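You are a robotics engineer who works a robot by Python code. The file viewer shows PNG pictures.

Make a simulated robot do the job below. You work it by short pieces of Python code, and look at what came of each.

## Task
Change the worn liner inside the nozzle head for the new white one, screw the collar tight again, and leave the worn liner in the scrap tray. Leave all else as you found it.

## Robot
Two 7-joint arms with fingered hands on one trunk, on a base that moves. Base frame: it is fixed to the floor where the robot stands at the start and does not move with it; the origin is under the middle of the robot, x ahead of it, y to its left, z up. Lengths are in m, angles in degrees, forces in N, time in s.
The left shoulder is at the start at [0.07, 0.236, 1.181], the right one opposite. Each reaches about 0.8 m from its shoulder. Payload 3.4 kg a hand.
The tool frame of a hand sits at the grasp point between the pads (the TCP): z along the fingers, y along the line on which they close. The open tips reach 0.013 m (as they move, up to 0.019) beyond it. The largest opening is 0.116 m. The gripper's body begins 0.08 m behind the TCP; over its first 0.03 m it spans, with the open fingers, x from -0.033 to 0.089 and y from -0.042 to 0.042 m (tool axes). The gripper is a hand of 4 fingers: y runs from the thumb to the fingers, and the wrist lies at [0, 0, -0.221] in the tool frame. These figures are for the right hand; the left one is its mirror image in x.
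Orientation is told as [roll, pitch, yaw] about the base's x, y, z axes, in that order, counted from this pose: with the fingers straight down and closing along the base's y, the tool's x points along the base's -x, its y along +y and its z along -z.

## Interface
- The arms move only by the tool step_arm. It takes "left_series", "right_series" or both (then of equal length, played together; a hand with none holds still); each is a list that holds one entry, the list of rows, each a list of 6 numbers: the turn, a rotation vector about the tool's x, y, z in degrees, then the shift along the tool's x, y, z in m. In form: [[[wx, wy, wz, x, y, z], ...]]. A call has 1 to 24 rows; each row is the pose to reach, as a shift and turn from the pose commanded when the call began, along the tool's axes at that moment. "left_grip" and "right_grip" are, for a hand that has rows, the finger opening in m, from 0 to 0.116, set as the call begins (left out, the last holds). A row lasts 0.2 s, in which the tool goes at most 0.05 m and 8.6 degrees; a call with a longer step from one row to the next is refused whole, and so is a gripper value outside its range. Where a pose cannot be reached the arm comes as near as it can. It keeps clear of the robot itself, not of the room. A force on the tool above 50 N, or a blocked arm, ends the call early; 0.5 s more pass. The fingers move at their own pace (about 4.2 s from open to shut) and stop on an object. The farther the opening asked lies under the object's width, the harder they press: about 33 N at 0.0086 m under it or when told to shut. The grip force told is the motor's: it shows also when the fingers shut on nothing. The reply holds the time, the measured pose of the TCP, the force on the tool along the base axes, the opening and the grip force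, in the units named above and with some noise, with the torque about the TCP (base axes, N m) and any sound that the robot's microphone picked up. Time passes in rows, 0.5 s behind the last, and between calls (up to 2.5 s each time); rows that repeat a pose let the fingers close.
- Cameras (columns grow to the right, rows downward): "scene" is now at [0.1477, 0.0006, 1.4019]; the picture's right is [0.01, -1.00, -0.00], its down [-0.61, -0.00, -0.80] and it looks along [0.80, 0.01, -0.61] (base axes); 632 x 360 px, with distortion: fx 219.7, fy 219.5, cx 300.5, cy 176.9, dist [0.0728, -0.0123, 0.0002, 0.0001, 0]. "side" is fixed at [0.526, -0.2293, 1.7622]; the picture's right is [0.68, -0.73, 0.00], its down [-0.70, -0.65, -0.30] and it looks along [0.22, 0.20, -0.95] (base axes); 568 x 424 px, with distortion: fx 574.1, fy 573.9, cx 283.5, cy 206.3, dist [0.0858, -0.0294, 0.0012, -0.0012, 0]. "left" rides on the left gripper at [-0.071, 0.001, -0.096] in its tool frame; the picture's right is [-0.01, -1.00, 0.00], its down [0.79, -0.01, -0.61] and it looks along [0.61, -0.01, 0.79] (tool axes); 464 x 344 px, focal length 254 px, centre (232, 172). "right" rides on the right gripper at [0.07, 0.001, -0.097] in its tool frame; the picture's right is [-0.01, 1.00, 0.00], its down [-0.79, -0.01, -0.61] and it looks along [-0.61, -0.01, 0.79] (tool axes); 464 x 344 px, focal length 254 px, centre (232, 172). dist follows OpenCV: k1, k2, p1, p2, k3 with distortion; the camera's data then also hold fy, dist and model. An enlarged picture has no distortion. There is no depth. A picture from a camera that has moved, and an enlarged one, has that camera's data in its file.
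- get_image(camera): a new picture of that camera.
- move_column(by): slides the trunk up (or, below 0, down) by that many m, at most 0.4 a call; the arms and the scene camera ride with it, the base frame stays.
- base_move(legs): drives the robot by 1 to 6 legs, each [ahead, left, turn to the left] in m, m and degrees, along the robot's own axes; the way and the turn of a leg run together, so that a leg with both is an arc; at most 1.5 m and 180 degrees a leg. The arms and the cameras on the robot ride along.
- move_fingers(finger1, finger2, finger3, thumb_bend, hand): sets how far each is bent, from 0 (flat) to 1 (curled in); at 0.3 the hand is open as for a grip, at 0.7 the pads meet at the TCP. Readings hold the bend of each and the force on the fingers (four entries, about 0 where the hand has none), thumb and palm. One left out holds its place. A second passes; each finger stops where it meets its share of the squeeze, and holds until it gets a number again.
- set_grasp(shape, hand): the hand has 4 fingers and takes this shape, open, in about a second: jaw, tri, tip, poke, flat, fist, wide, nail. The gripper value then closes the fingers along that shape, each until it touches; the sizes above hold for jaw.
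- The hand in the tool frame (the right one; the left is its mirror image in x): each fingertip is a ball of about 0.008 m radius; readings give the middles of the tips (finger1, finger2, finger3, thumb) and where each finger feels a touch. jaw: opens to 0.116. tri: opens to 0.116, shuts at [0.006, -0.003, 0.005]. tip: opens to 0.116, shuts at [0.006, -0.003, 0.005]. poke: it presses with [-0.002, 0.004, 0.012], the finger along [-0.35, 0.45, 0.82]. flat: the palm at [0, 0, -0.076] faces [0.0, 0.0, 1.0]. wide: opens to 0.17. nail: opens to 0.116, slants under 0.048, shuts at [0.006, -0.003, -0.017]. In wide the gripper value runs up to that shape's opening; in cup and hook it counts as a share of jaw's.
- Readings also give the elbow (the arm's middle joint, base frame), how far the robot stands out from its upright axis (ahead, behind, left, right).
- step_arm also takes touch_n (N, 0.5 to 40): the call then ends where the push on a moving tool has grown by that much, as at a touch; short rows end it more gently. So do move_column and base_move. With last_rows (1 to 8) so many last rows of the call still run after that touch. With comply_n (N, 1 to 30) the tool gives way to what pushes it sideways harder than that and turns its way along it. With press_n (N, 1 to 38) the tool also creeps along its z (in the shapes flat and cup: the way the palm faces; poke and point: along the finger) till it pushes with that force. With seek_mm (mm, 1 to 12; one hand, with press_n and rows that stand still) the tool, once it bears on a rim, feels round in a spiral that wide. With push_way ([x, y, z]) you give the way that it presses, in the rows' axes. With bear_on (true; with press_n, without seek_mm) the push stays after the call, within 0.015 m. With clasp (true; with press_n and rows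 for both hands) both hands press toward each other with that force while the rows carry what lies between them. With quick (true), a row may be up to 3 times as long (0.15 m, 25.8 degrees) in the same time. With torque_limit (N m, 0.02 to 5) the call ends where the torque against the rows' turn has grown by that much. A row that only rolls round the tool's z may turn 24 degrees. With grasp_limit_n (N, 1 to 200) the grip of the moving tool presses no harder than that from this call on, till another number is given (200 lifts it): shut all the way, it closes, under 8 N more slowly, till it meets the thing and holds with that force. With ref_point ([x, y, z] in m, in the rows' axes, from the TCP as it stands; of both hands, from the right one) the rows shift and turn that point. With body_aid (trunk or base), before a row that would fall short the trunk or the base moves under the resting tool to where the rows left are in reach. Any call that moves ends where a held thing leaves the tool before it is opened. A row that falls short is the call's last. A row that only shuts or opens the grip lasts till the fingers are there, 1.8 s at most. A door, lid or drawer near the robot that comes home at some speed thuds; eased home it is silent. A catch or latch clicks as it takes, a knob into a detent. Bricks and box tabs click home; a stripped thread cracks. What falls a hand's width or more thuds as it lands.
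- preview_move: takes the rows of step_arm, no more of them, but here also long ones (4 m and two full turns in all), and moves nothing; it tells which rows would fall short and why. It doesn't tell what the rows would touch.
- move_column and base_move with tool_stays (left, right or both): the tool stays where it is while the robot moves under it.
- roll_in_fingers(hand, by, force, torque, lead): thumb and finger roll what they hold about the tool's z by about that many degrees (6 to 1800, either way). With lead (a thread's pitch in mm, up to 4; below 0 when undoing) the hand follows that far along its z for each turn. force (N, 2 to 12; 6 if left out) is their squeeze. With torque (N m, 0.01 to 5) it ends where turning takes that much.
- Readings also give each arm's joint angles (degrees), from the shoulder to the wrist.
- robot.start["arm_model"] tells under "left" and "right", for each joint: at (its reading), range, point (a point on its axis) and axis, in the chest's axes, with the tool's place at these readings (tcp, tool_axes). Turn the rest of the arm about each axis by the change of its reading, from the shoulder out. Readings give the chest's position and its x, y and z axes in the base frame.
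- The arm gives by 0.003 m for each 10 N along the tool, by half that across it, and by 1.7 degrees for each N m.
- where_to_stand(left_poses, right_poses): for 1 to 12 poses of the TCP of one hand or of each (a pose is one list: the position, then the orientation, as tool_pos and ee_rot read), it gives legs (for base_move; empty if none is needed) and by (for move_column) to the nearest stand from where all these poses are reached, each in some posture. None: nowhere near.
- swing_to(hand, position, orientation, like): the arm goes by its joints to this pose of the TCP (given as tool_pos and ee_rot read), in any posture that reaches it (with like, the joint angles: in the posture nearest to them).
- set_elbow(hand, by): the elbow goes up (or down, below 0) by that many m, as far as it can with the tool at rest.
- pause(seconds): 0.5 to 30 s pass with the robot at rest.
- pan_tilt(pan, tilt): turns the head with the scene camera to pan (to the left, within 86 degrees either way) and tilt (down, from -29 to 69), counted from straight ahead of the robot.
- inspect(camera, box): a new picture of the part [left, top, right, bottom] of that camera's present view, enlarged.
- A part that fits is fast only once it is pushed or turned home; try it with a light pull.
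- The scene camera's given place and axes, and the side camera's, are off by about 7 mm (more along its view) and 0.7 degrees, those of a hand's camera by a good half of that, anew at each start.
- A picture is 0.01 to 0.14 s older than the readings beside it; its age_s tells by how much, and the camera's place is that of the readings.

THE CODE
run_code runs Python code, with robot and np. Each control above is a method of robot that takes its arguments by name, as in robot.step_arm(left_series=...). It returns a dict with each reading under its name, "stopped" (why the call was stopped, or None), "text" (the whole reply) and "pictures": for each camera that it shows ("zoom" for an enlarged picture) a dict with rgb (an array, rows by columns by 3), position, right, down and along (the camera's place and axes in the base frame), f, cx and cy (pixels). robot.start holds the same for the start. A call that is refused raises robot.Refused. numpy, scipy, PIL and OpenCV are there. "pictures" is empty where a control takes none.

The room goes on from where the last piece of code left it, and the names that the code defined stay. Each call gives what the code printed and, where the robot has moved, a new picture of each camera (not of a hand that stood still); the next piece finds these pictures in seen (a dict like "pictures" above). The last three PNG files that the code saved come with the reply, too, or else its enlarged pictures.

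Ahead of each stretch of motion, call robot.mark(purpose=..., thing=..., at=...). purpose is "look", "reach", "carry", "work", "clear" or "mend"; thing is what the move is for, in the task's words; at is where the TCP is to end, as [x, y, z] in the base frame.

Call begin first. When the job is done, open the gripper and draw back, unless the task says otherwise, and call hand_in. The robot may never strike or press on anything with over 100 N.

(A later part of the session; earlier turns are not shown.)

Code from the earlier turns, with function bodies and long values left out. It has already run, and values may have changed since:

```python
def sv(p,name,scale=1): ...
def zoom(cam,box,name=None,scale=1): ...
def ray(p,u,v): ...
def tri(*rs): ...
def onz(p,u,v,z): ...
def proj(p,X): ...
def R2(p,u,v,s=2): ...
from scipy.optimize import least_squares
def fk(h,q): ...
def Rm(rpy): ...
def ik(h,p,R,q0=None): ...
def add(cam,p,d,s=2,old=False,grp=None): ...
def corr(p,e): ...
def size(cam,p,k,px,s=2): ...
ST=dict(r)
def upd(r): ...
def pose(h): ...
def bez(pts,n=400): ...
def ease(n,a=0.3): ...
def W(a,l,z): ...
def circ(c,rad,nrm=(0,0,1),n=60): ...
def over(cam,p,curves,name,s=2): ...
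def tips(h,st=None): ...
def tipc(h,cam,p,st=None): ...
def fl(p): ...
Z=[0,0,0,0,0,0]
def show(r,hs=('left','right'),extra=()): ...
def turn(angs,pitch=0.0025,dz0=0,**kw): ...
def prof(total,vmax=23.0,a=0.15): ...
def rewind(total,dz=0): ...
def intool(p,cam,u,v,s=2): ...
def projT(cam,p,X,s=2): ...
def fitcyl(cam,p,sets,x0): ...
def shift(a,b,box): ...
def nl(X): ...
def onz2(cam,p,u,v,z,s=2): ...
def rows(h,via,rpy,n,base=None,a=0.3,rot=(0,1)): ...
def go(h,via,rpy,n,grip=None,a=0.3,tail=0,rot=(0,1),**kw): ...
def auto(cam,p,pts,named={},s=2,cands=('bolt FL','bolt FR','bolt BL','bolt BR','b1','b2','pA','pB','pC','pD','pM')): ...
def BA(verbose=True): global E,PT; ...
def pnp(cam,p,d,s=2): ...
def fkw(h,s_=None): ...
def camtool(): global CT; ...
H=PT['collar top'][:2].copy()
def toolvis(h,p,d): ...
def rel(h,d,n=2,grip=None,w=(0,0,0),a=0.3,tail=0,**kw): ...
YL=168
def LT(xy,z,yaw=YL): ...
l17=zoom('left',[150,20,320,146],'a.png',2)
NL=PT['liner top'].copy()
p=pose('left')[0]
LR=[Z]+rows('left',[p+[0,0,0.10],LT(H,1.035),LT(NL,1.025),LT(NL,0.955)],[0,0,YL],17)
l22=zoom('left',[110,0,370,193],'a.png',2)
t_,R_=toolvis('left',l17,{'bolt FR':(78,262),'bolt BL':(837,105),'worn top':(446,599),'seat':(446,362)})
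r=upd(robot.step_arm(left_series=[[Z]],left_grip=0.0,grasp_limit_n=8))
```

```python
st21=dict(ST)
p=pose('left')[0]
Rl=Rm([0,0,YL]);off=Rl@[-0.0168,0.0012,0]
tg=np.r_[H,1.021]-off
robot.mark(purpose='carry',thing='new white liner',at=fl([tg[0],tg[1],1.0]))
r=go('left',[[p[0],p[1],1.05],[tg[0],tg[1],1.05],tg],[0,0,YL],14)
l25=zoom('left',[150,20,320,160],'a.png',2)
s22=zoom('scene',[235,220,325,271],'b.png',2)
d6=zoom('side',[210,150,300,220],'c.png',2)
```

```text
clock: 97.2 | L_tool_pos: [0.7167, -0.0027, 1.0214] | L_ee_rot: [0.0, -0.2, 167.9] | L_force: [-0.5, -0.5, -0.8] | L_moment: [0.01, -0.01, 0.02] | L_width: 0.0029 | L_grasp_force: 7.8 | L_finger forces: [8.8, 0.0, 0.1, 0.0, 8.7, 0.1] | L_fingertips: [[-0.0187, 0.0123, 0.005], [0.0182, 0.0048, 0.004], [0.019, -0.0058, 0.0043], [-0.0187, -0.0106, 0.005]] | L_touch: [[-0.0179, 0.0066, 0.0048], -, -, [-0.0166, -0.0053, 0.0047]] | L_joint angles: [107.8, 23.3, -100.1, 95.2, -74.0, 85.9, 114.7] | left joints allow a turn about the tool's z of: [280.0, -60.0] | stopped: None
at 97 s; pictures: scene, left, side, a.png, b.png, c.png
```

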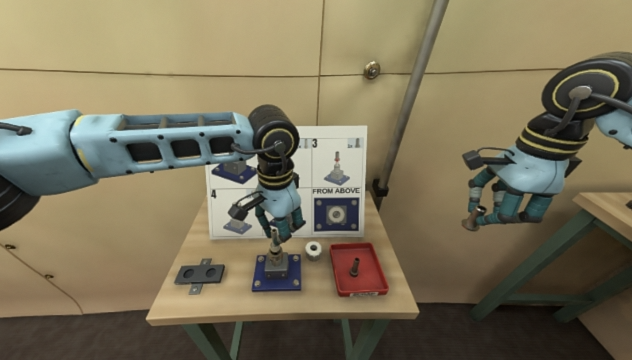

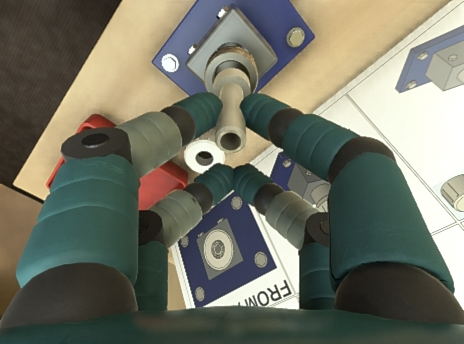

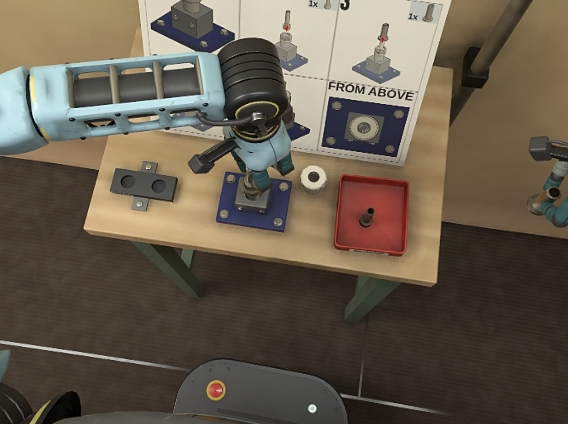

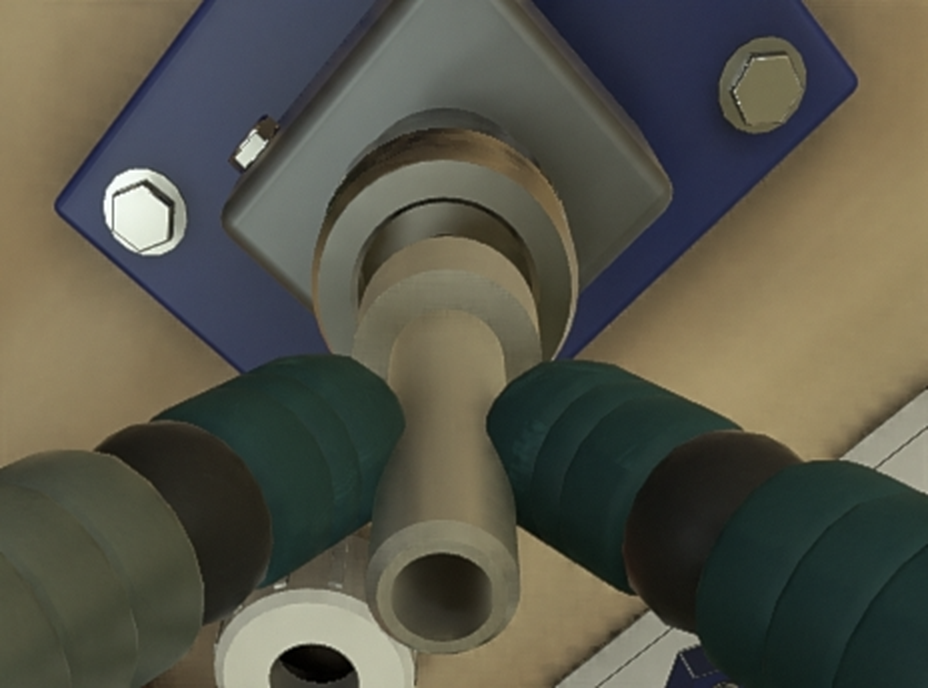

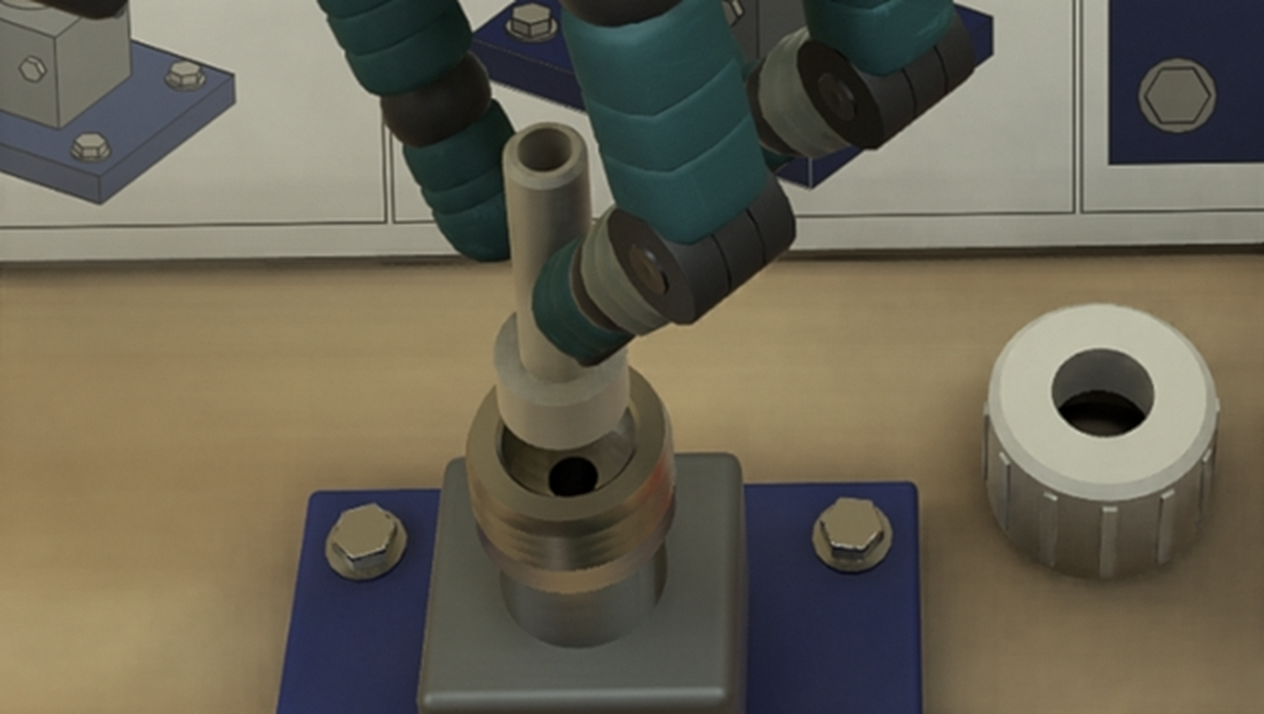

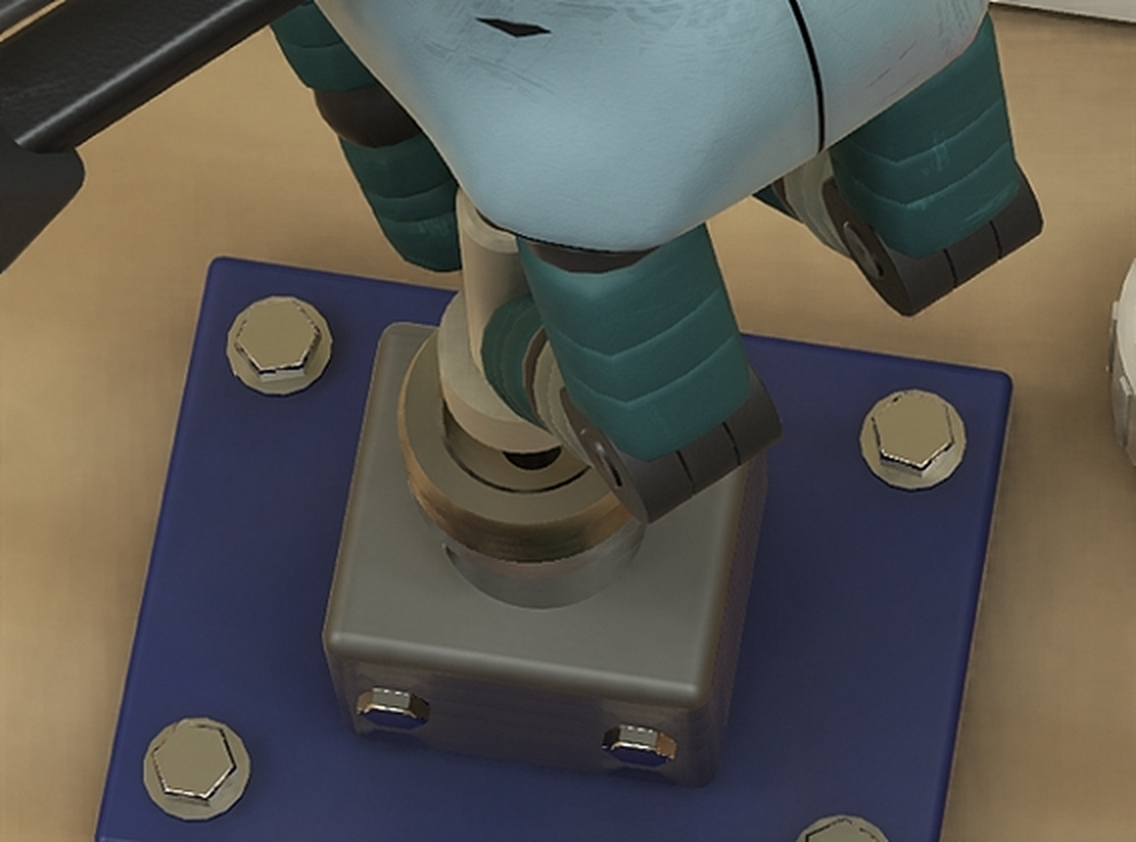

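```python
st22=dict(ST)
def projN(q,X,s=2):
    d=np.atleast_2d(X)-q['position'];z=d@q['along']
    return (np.c_[q['cx']+q['f']*(d@q['right'])/z,q['cy']+q['f']*(d@q['down'])/z]+.5)*s-.5
def sdist(C,pt):
    i=np.argmin(np.linalg.norm(C[:-1]-pt,axis=1));tn=C[(i+1)%(len(C)-1)]-C[(i-1)%(len(C)-1)];tn/=np.linalg.norm(tn);d=pt-C[i];return tn[0]*d[1]-tn[1]*d[0]
def circN(c,rad,a,n=361):
    u=np.cross(a,[0.3,1,0.1]);u/=np.linalg.norm(u);v=np.cross(a,u);t=np.linspace(0,2*np.pi,n)[:,None];return c+rad*(np.cos(t)*u+np.sin(t)*v)
def fit3(items,x0,tilt=True):
    def f(x):
        a=np.array([x[3],x[4],1]);a/=np.linalg.norm(a);res=[]
        for q,rad,dz,pts in items:
            if rad==0: res+=list(projN(q,x[:3]+a*dz)[0]-pts[0]);continue
            C=projN(q,circN(x[:3]+a*dz,rad,a));res+=[sdist(C,np.array(p_)) for p_ in pts]
        return res+list(x[3:]*(1 if tilt else 1e4))
    s=least_squares(f,np.r_[x0,0,0],x_scale=[.001,.001,.001,.02,.02]);print(s.x[:3].round(4),'tilt',np.degrees(s.x[3:]).round(1),np.round(s.fun[:-2],1));return s.x
dl={'bolt FR':(141,216),'bolt BL':(769,90),'collar down':(315,679)}
_,ql=pnp('left',l25,dl);_,qs=pnp('scene',s22,{'bolt BL':(363,529),'bolt BR':(853,524),'collar down':(1103,392),'pA':(1178,95)})
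_,qd=pnp('side',d6,{'bolt BL':(277,336),'bolt BR':(914,431),'bolt FL':(196,763)})
seat=fit3([(ql,0.011,0,[(445,198),(357,285),(536,283)]),(qs,0.011,0,[(570,498),(501,445),(637,436)]),(qd,0.011,0,[(522,493),(442,410)])],PT['seat'],tilt=False)
lin=fit3([(ql,0,0.0577,[(442,597)]),(qs,0,0.0577,[(545,150)]),(ql,0.0102,0,[(446,237)]),(ql,0.0102,0.011,[(446,269),(352,350),(541,352)]),(ql,0.006,0.011,[(446,309)]),(qs,0.0102,0,[(564,450)]),(qs,0.0102,0.011,[(562,406),(495,356)]),(qd,0.0102,0,[(520,453)]),(qd,0.0102,0.011,[(518,423),(438,345)])],PT['seat']+[0,0,0.01])
Rc=pose('left')[1]
print('move (tool)',Rc.T@(seat[:3]-lin[:3]),'axis in tool',Rc.T@np.r_[lin[3:],1])
```

```text
[0.6997 0.0001 0.9677] tilt [-0.  0.] [ 0.2 -1.6 -2.7  0.6 -2.1 -3.7 -0.6 -0.2]
[0.7001 0.0002 0.9786] tilt [ 0.6 -0.6] [-0.6 -1.4  0.7 -2.6 -0.5 -0.7  0.2 -2.3  1.1  1.2  0.7  0.1 -1.8 -1.5
  2.3]
move (tool) [-0.00039837  0.00019204  0.01086681] axis in tool [ 0.00853832  0.00873004 -1.0000359 ]
at 97 s; pictures: none, as the robot has not moved
```

```python
zs=[0.002,0.005,0.008,0.0105,0.013,0.0155,0.018,0.020,0.0215,0.023,0.0245,0.026]
LR=[[0,0,0,-0.0003*min(1,z/0.005),0.0002*min(1,z/0.005),z] for z in zs]
r=upd(robot.step_arm(left_series=[LR],touch_n=2.2));show(r,['left'])
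l26=zoom('left',[150,20,320,160],'a.png',2)
s23=zoom('scene',[235,220,325,271],'b.png',2)
```

```text
clock: 99.9 | L_tool_pos: [0.7168, -0.0031, 1.0] | L_ee_rot: [0.0, -0.2, 167.9] | L_force: [0.2, -0.7, 0.5] | L_moment: [0.01, -0.02, -0.02] | L_width: 0.0029 | L_grasp_force: 8.5 | L_finger forces: [9.1, 0.0, 0.1, 0.0, 8.9, 0.0] | L_fingertips: [[-0.0187, 0.0123, 0.005], [0.0182, 0.0048, 0.004], [0.019, -0.0058, 0.0043], [-0.0195, -0.0104, 0.0043]] | L_touch: [[-0.0175, 0.0081, 0.0046], -, -, [-0.0177, -0.0052, 0.0048]] | L_joint angles: [107.0, 23.2, -102.6, 96.2, -75.0, 82.9, 115.1] | left joints allow a turn about the tool's z of: [280.0, -60.0] | stopped in row 11 (left hand): the force on the tool changed by as much as was asked; the commanded pose now lies on the row's line, as far along as the tool got | stopped: stopped in row 11 (left hand): the force on the tool changed by as much as was asked; the commanded pose now lies on the row's line, as far along as the tool got
at 100 s; pictures: scene, left, side, a.png, b.png
```

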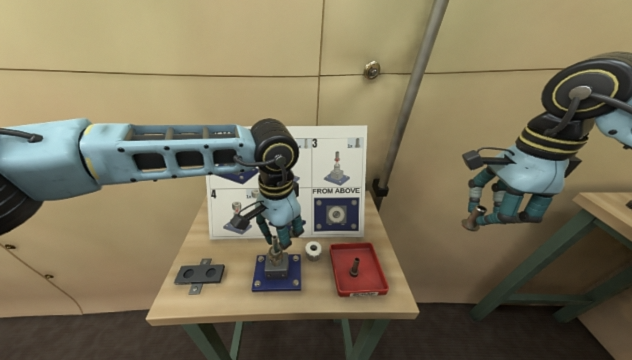

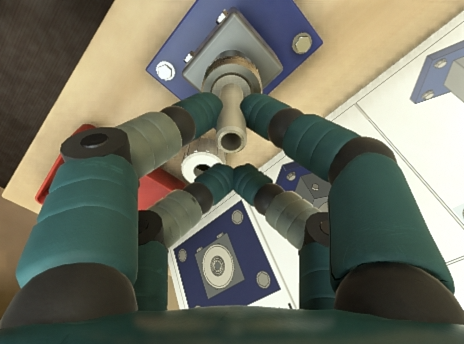

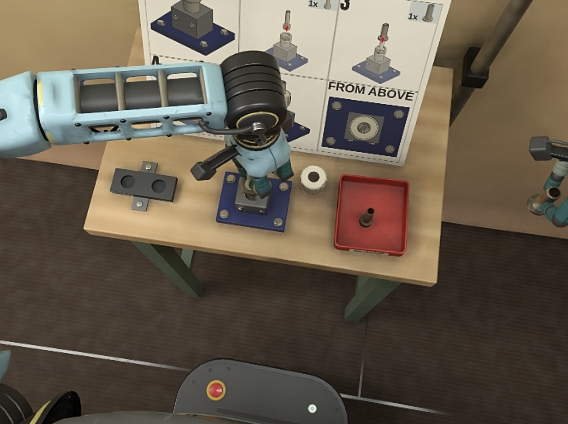

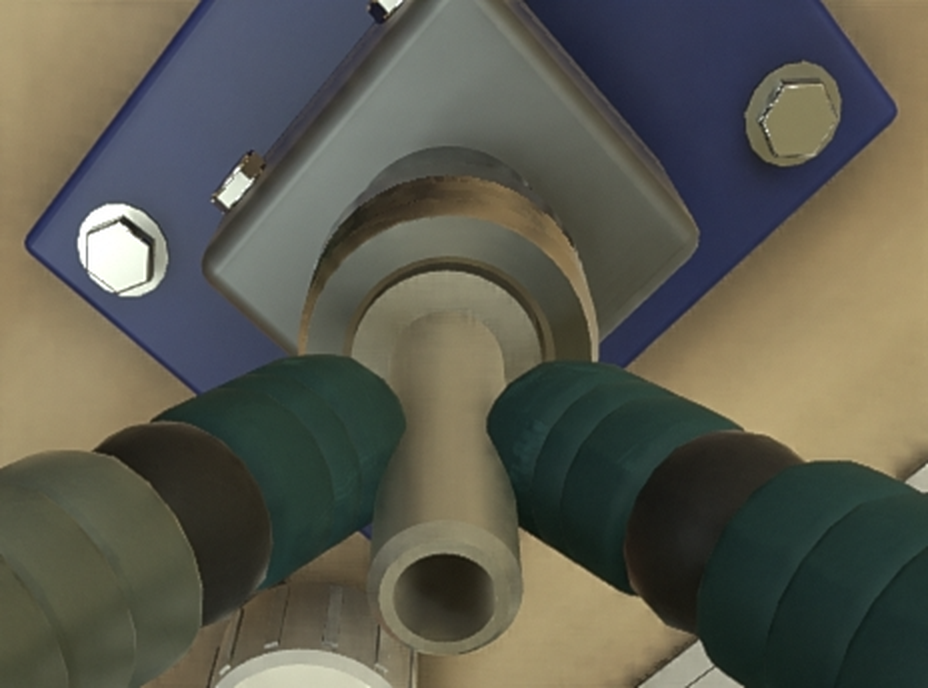

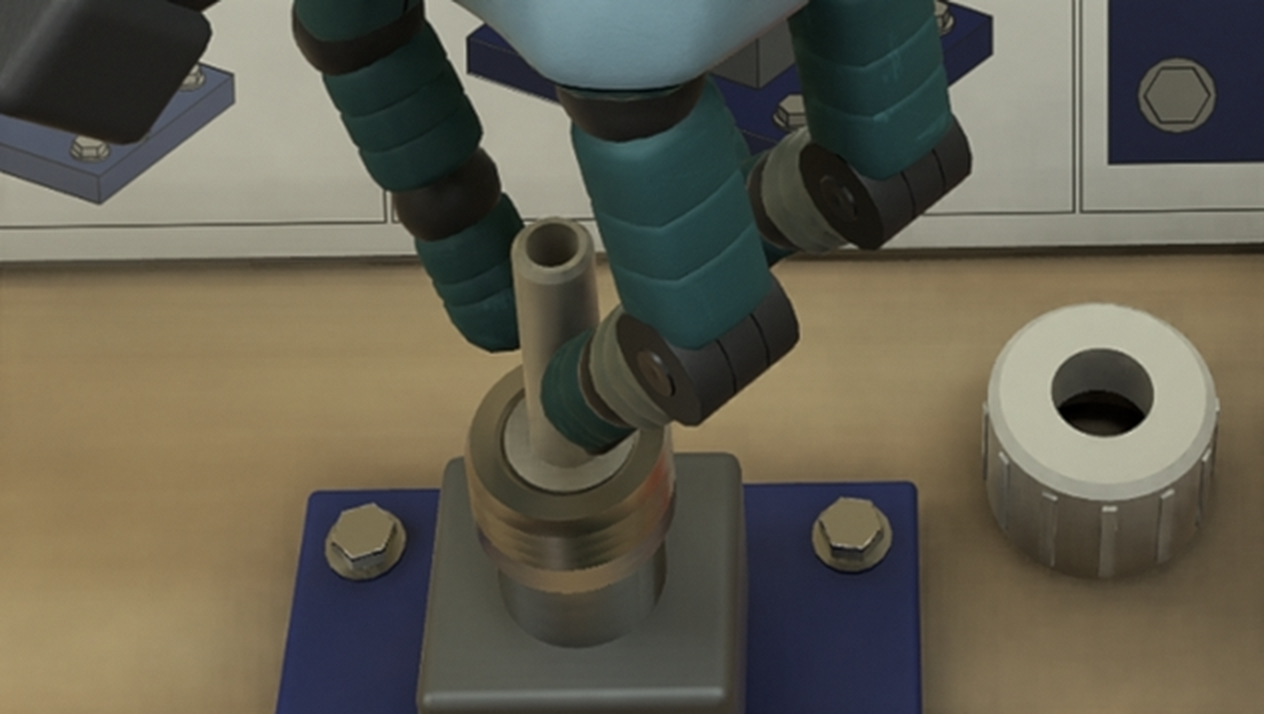

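```python
p=pose('left')[0]
az=np.radians(152);LP=np.r_[H+0.22*np.array([np.cos(az),np.sin(az)]),1.10]
LR=[Z]*3+rows('left',[p+[0,0,0.085],LP],[0,0,152],12);LR+=[LR[-1]]*4
Rr=Rm([0,0,-56.3]);tg=np.r_[H,1.062]-Rr@[0.019,0,0]
RR=rows('right',[[tg[0],tg[1],1.085],tg],[0,0,-56.3],19)
pv=robot.preview_move(left_series=[LR],right_series=[RR]);print(pv['text'])
if pv['text'].startswith('every row'):
    robot.mark(purpose='carry',thing='sleeve over the new liner',at=fl([tg[0],tg[1],1.004]))
    r=upd(robot.step_arm(left_series=[LR],right_series=[RR],left_grip=0.116));show(r)
    r27=zoom('right',[150,40,310,200],'a.png',2)
    l27=zoom('left',[160,175,310,315],'b.png',2)
    s24=zoom('scene',[235,220,325,271],'c.png',2)
```

```text
every row is in reach
left fingertips at the last pose, as now bent (base frame): [[0.482, 0.101, 1.094], [0.519, 0.089, 1.095], [0.524, 0.099, 1.095], [0.492, 0.12, 1.095]]
right fingertips at the last pose, as now bent (base frame): [[0.711, 0.008, 1.057], [0.724, -0.029, 1.058], [0.714, -0.036, 1.058], [0.687, -0.008, 1.057]]
clock: 105.0 | L_tool_pos: [0.5055, 0.1028, 1.0986] | L_ee_rot: [0.2, 0.3, 152.2] | L_force: [0.1, -0.3, -0.5] | L_moment: [-0.01, 0.04, 0.02] | L_width: 0.1155 | L_grasp_force: 0.1 | L_finger forces: [0.0, 0.0, 0.1, 0.0, 0.0, 0.1] | L_fingertips: [[-0.0191, 0.0662, 0.0061], [0.0194, 0.0655, 0.0035], [0.0195, -0.066, 0.0045], [-0.0192, -0.0656, 0.0054]] | L_joint angles: [119.9, 72.4, -91.8, 130.4, -65.4, 103.8, 90.2] | R_tool_pos: [0.7096, -0.0165, 1.0622] | R_ee_rot: [-0.1, -0.2, -56.2] | R_force: [0.6, -0.1, -1.7] | R_moment: [0.0, -0.02, 0.0] | R_width: 0.0074 | R_grasp_force: 8.3 | R_finger forces: [8.2, 0.0, 0.1, 0.1, 8.4, 0.0] | R_fingertips: [[0.0193, 0.0134, 0.0048], [-0.0186, 0.0048, 0.0039], [-0.0189, -0.0069, 0.0037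], [0.0193, -0.0144, 0.0054]] | R_touch: [[0.0198, 0.0075, 0.0054], -, -, [0.0194, -0.0081, 0.0047]] | R_joint angles: [100.9, 8.9, -84.4, 84.0, -80.0, 98.4, -104.5] | left joints allow a turn about the tool's z of: [260.0, -80.0] | right joints allow a turn about the tool's z of: [310.0, -60.0] | stopped: None
at 105 s; pictures: scene, right, left, side, a.png, b.png, c.png
```

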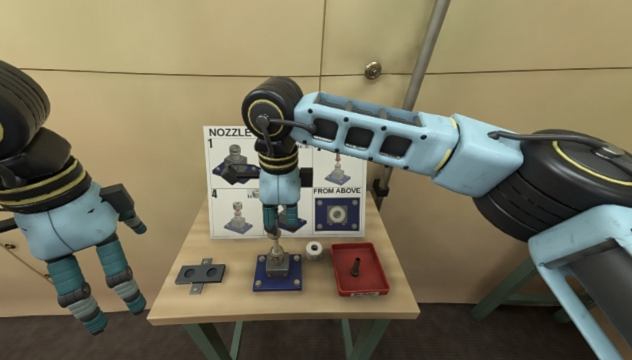

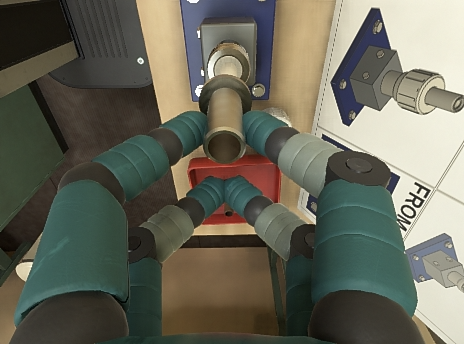

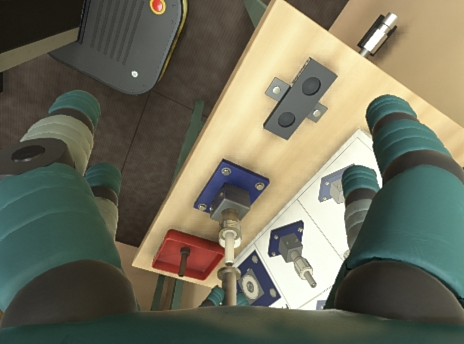

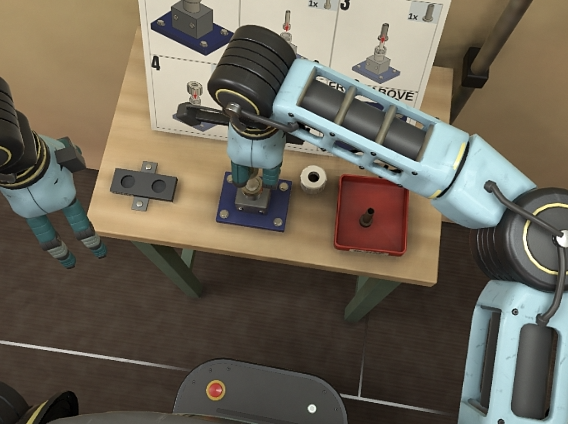

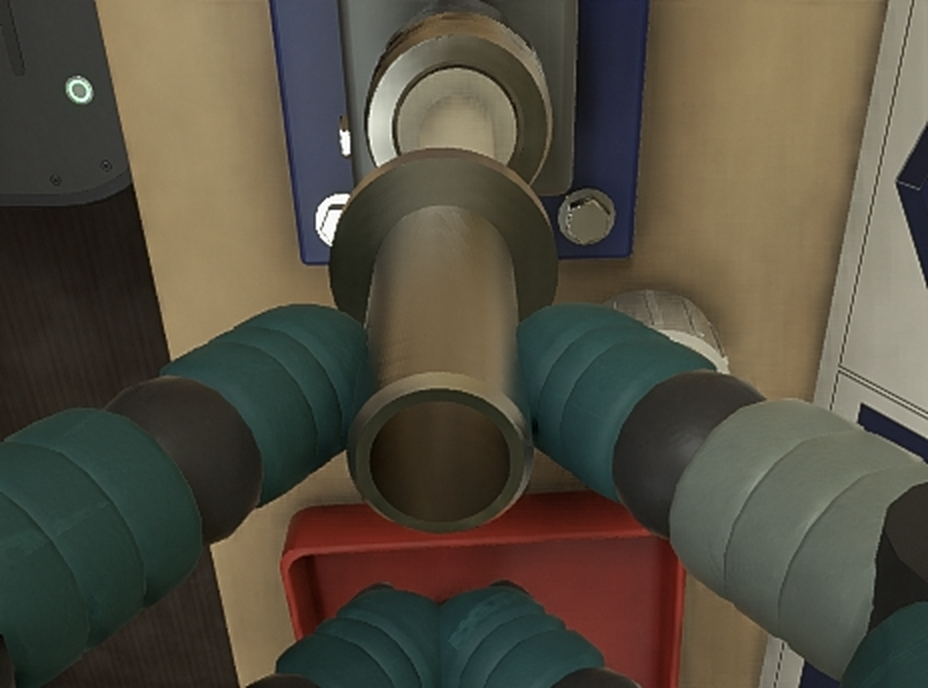

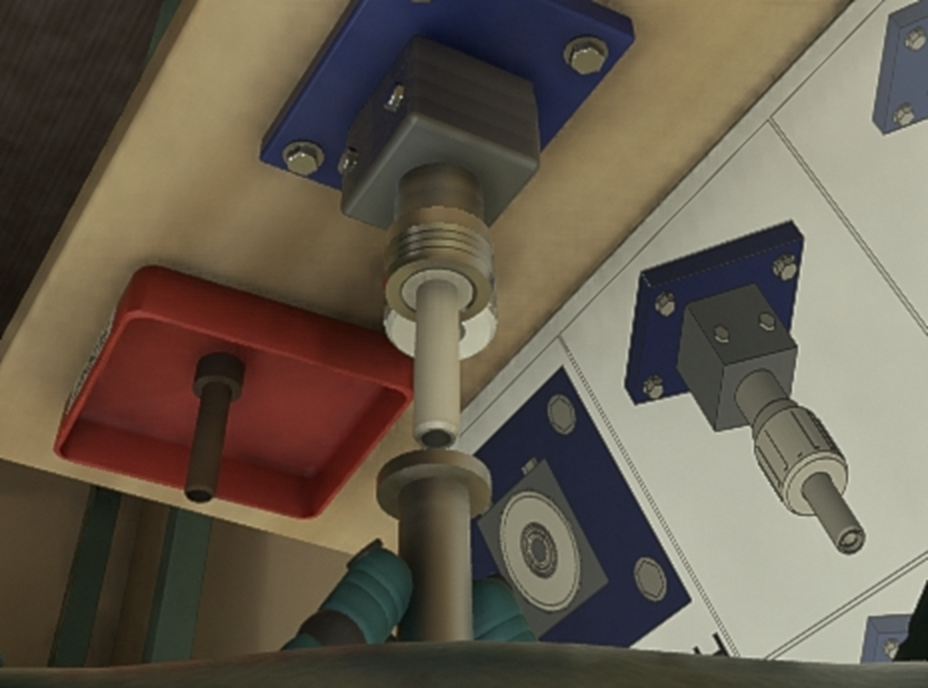

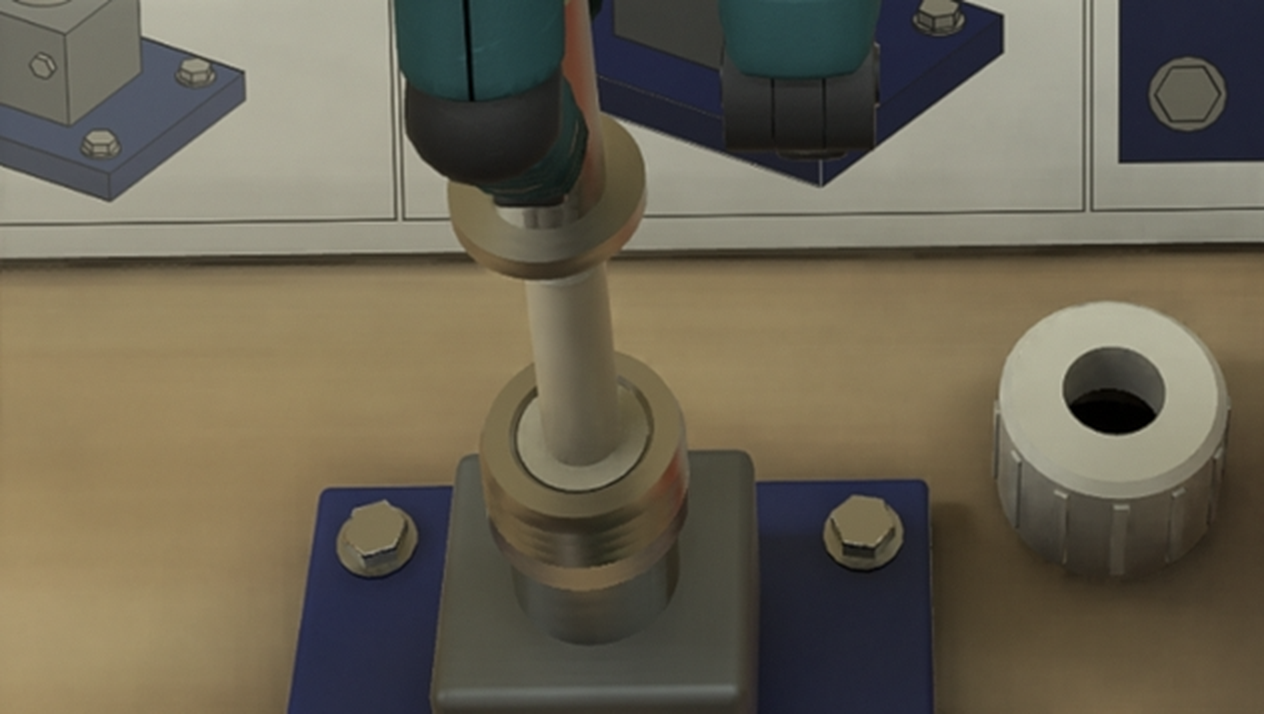

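```python
st23=dict(ST)
l28=zoom('left',[191,218,271,298],'b.png',2)
_,ql=pnp('left',l27,{'bolt FR':(302,161),'bolt BL':(588,60),'pA':(562,414),'pD':(650,579),'pM':(539,550)})
_,qs=pnp('scene',s24,{'bolt BL':(374,526),'bolt BR':(863,521),'collar down':(1114,390),'pA':(1187,93)})
_,qr=pnp('right',r27,{'bolt BR':(589,219),'seat':(458,126)})
lin=fit3([(ql,0,0.0467,[(436,438)]),(ql,0.0102,0,[(439,270),(404,293),(473,293)]),(qs,0.0102,0,[(582,490),(517,440),(648,428)]),(qs,0.006,0,[(581,465)]),(qr,0.0102,0,[(458,69),(398,126),(517,126)])],PT['seat'],tilt=False)
slv=fit3([(qr,0,0.0493,[(440,461)]),(qr,0.0142,0.004,[(444,158),(329,265),(558,265)]),(qr,0.0085,0.004,[(444,206)]),(qr,0.0142,0,[(444,148)]),(qs,0.0142,0,[(548,280)]),(qs,0.0142,0.004,[(546,264),(448,195),(646,180)]),(ql,0.0142,0,[(434,448)]),(ql,0.0142,0.004,[(434,462),(377,492),(492,492)])],PT['seat']+[0,0,0.058])
Rc=pose('right')[1]
print('move (tool)',Rc.T@(lin[:3]+[0,0,0.0467]-slv[:3]),'axis in tool',Rc.T@np.r_[slv[3:],1])
for uv in[(524,285),(608,275)]:
    o,d=R2(qs,*uv);c=np.cross(d,[0,0,1]);c/=np.linalg.norm(c);print((lin[:3]-o)@c)
```

```text
[ 0.6993 -0.0005  0.9688] tilt [-0.  0.] [-1.1  1.7 -1.8 -2.9  0.3  0.9  1.  -2.1  0.2 -4.  -0.8 -1.6]
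[ 0.6978 -0.0006  1.0277] tilt [-0.9  2.3] [-0.3  0.1 -2.7 -2.  -2.1 -0.5 -1.9  0.9  3.   2.1 -3.4 -0.6  0.4 -3.6
  2.8]
move (tool) [-0.00065918  0.00136958  0.01222598] axis in tool [ 0.03781367  0.00754634 -1.00015278]
0.006490222816729019
-0.005852149294077756
at 105 s; pictures: b.png
```

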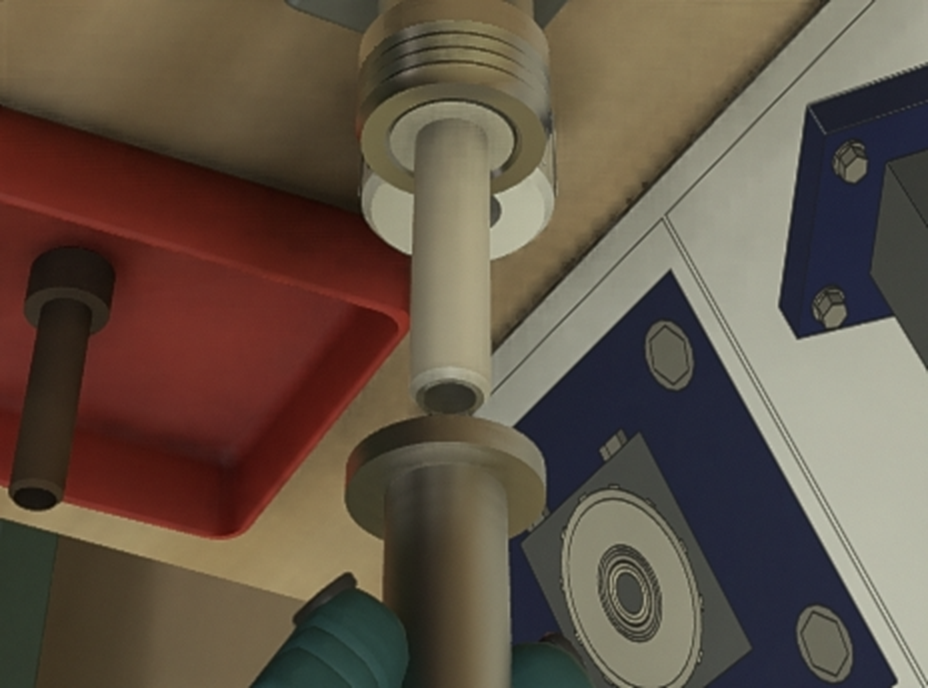

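```python
def vplane(q,uvs):
    az=[];
    for uv in uvs:
        o,d=R2(q,*uv);az.append(d[:2]/np.linalg.norm(d[:2]))
    a=np.mean(az,0);a/=np.linalg.norm(a);c=np.array([-a[1],a[0]]);return c,c@(o[:2]-H)
def latoff(L):
    A=[];b=[]
    for q,fix,mov in L:
        c,f0=vplane(q,fix);_,m0=vplane(q,mov);A.append(c);b.append(f0-m0)
    x=np.linalg.lstsq(np.array(A),np.array(b),rcond=None)[0];print('b',np.round(b,5),'res',np.round(np.array(A)@x-b,5));return x
x=latoff([(qs,[(524,285),(608,275)],[(448,195),(646,180)]),(corr(l28,E['left']),[(410,392),(491,392)],[(346,485),(546,485)]),(qr,[(398,126),(517,126)],[(329,265),(558,265)])])
print(x,Rc.T@np.r_[x,-0.012])
```

```text
b [-0.00123  0.0005   0.00123] res [-0.00001  0.00002 -0.00002]
[ 0.00156037 -0.0002336 ] [-0.00102025  0.00118764  0.01200158]
at 105 s; pictures: none, as the robot has not moved
```

```python
r=rel('right',[-0.0010,0.0012,0.009],3)
r28=zoom('right',[150,40,310,200],'a.png',2)
l29=zoom('left',[191,218,271,298],'b.png',2)
s25=zoom('scene',[235,220,325,271],'c.png',2)
```

```text
clock: 105.9 | R_tool_pos: [0.7104, -0.0158, 1.054] | R_ee_rot: [-0.1, -0.2, -56.3] | R_force: [0.6, 0.0, 0.3] | R_moment: [-0.04, -0.01, 0.0] | R_width: 0.0074 | R_grasp_force: 8.0 | R_finger forces: [8.4, 0.0, 0.0, 0.0, 8.4, 0.1] | R_fingertips: [[0.0193, 0.0134, 0.0048], [-0.0186, 0.0048, 0.0039], [-0.0189, -0.0069, 0.0037], [0.0193, -0.0144, 0.0054]] | R_touch: [[0.0199, 0.0083, 0.0049], -, -, [0.0191, -0.0083, 0.0048]] | R_joint angles: [100.1, 9.2, -85.1, 84.3, -80.8, 97.5, -104.6] | right joints allow a turn about the tool's z of: [310.0, -60.0] | stopped: None
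at 106 s; pictures: scene, right, side, a.png, b.png, c.png
```

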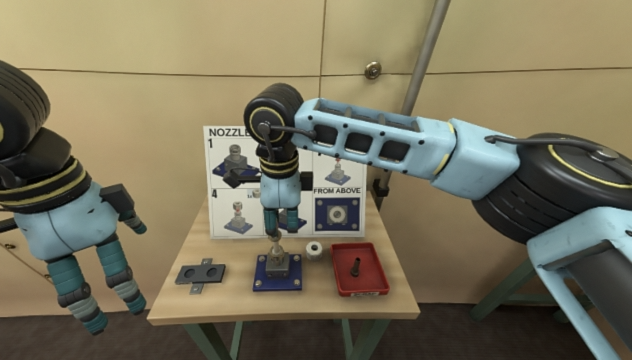

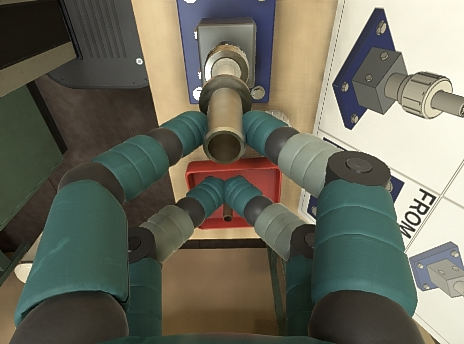

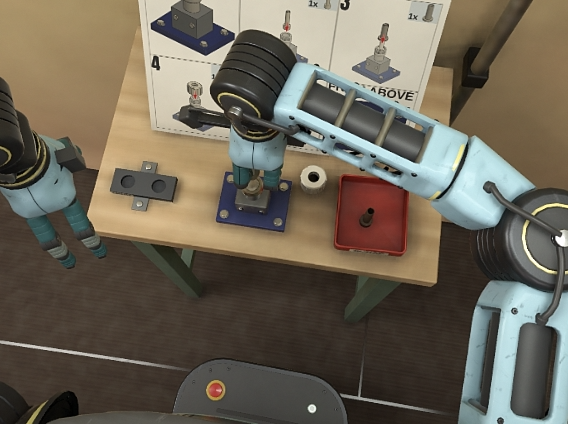

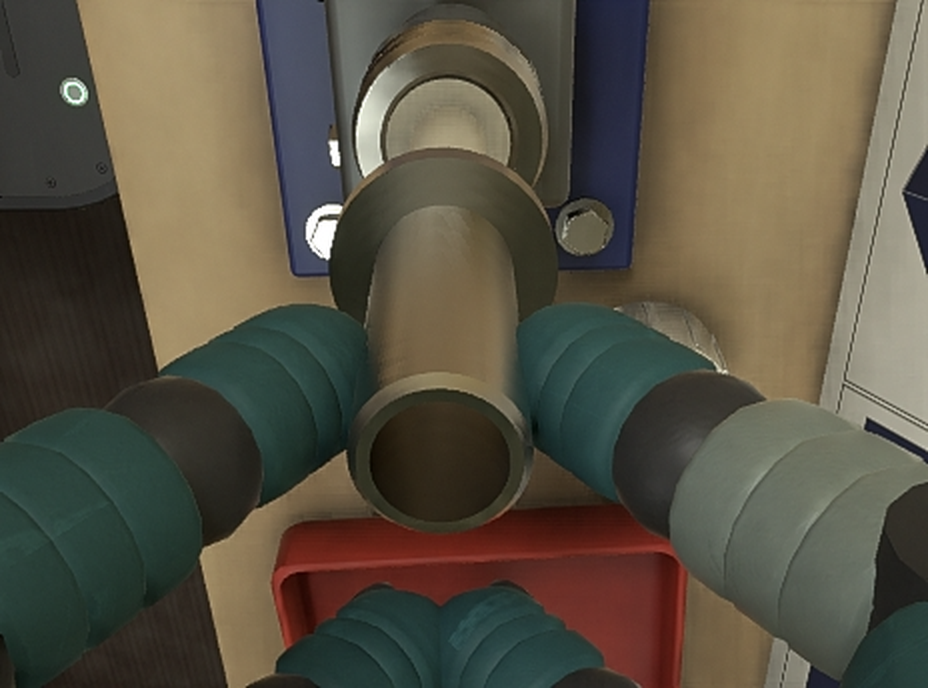

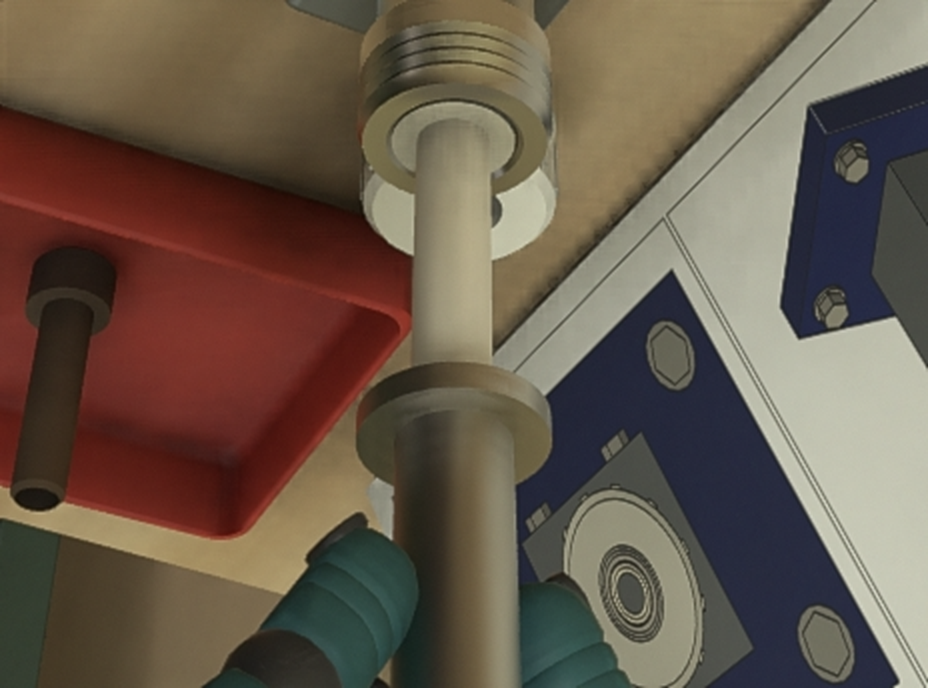

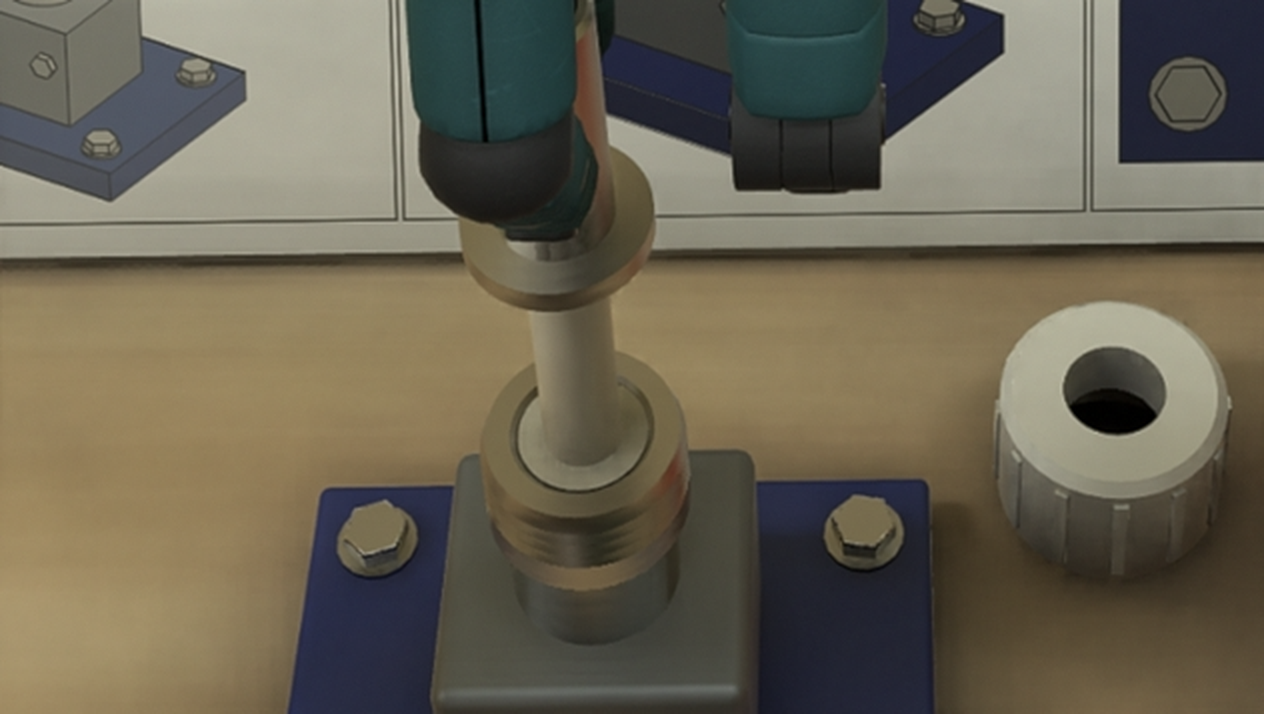

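```python
x=latoff([(corr(s25,E['scene']),[(529,315),(611,305)],[(460,228),(656,215)]),(corr(l29,E['left']),[(412,360),(493,360)],[(356,432),(552,432)]),(corr(r28,E['right']),[(385,139),(510,139)],[(329,265),(558,265)])])
p,Rc=pose('right');print(Rc.T@np.r_[x,0])
if np.linalg.norm(x)<0.0009:
    zs=[0.001,0.0025,0.0045,0.007,0.010,0.014,0.018,0.0225,0.027,0.0315,0.036,0.040,0.044,0.047,0.049,0.0505,0.052,0.0535,0.055]
    RR=[[0,0,0]+[float(v) for v in Rc.T@np.r_[0.8*x*min(1,z/0.0025),-z]] for z in zs]
    r=upd(robot.step_arm(right_series=[RR],touch_n=2.5));show(r,['right'])
    r29=zoom('right',[150,40,310,200],'a.png',2)
    l30=zoom('left',[191,205,281,295],'b.png',2)
```

```text
b [-0.00029 -0.00031 -0.00023] res [ 0.00002 -0.00003  0.00003]
[-0.0003106  -0.00022136  0.00000147]
clock: 110.1 | R_tool_pos: [0.7112, -0.0162, 1.0042] | R_ee_rot: [-0.1, -0.2, -56.2] | R_force: [0.8, 0.3, -1.1] | R_moment: [-0.03, -0.02, -0.01] | R_width: 0.0077 | R_grasp_force: 7.7 | R_finger forces: [8.8, 0.0, 0.1, 0.1, 8.8, 0.0] | R_fingertips: [[0.0188, 0.0126, 0.0036], [-0.0186, 0.0048, 0.0039], [-0.0189, -0.0069, 0.0037], [0.0193, -0.0144, 0.0054]] | R_touch: [[0.0204, 0.008, 0.0048], -, -, [0.0192, -0.0086, 0.0053]] | R_joint angles: [95.6, 10.2, -88.5, 87.0, -84.7, 92.8, -103.8] | right joints allow a turn about the tool's z of: [280.0, -60.0] | stopped in row 18 (right hand): the force on the tool changed by as much as was asked; the commanded pose now lies on the row's line, as far along as the tool got | stopped: stopped in row 18 (right hand): the force on the tool changed by as much as was asked; the commanded pose now lies on the row's line, as far along as the tool got
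at 110 s; pictures: scene, right, side, a.png, b.png
```

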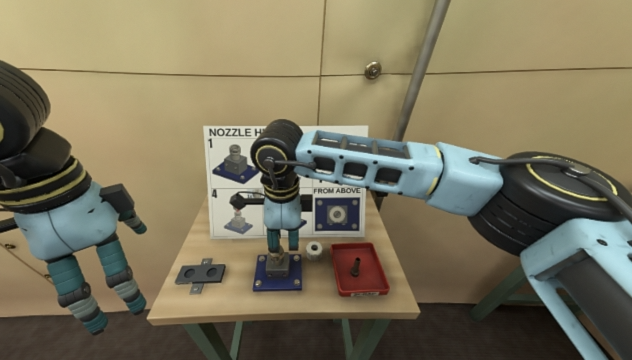

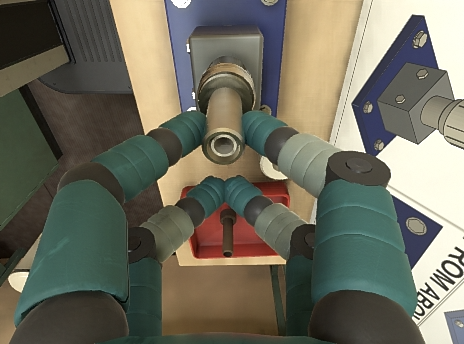

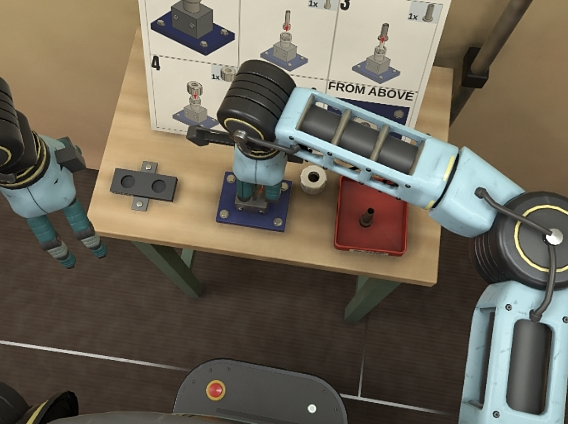

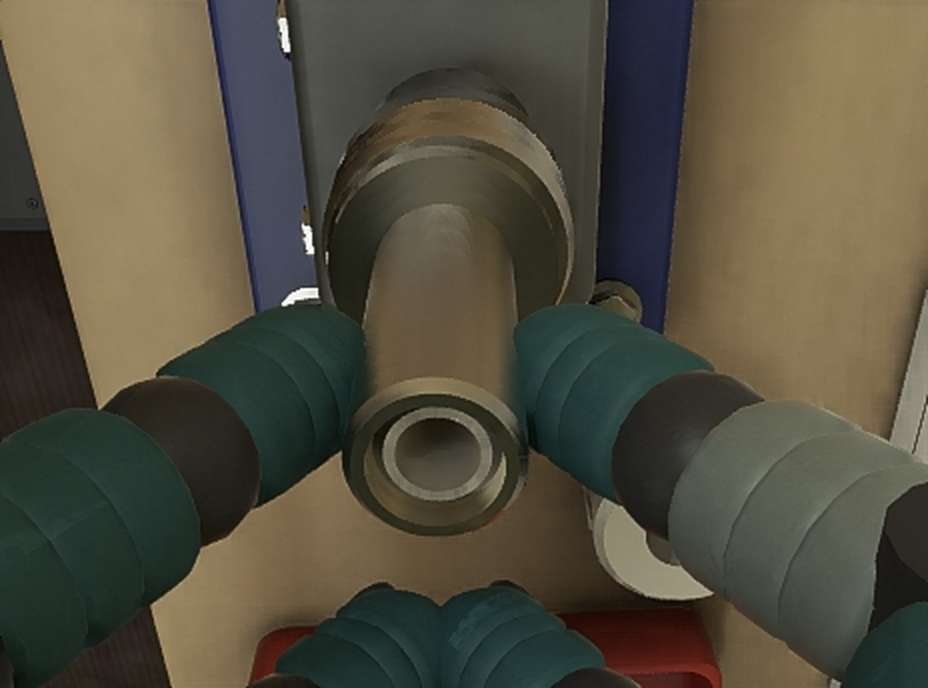

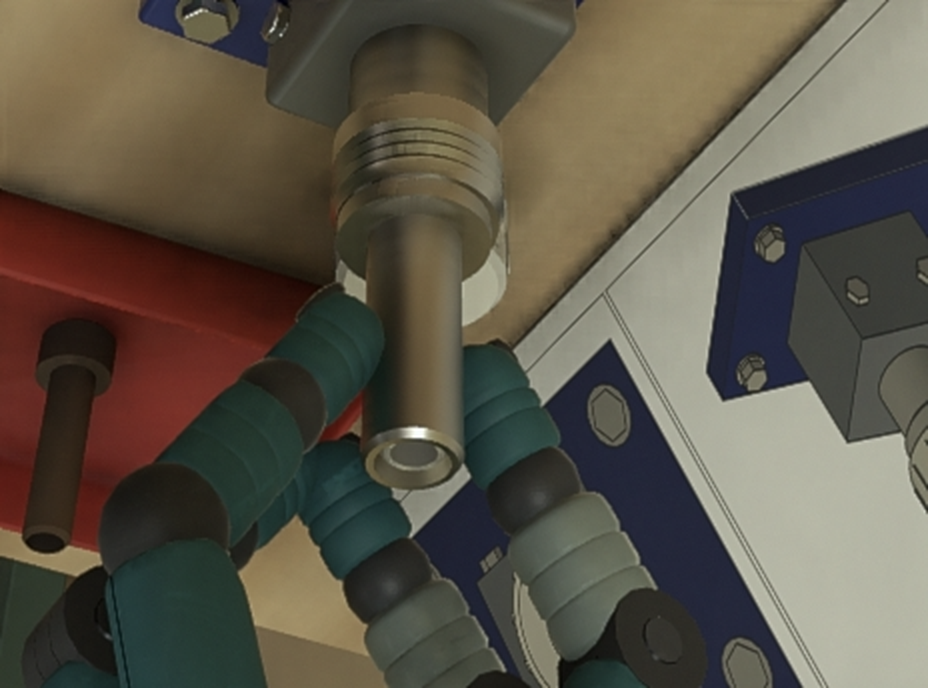

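```python
CD=PT['collar down'].copy()
RR=[Z]+rows('right',[W(0,-0.045,1.012),W(0.0,-0.078,1.012),[CD[0],CD[1],1.0],[CD[0],CD[1],0.925]],[0,0,-56],10)
robot.mark(purpose='reach',thing='collar',at=fl([CD[0],CD[1],0.897]))
r=upd(robot.step_arm(right_series=[RR],right_grip=0.044));show(r,['right'])
r30=zoom('right',[110,20,350,198],'a.png',2)
s26=zoom('scene',[250,205,380,285],'b.png',2)
```

```text
clock: 113.5 | R_tool_pos: [0.7886, -0.0472, 0.9239] | R_ee_rot: [0.0, -0.1, -56.2] | R_force: [-0.9, 0.5, -0.3] | R_moment: [-0.02, 0.0, 0.03] | R_width: 0.0434 | R_grasp_force: 0.1 | R_finger forces: [0.0, 0.0, 0.0, 0.1, 0.0, 0.0] | R_fingertips: [[0.0194, 0.0303, 0.0045], [-0.019, 0.03, 0.0043], [-0.0189, -0.0297, 0.0046], [0.0188, -0.0301, 0.0051]] | R_joint angles: [87.8, 19.2, -93.3, 84.9, -91.8, 85.8, -115.0] | right joints allow a turn about the tool's z of: [290.0, -50.0] | stopped: None
at 113 s; pictures: scene, right, side, a.png, b.png
```

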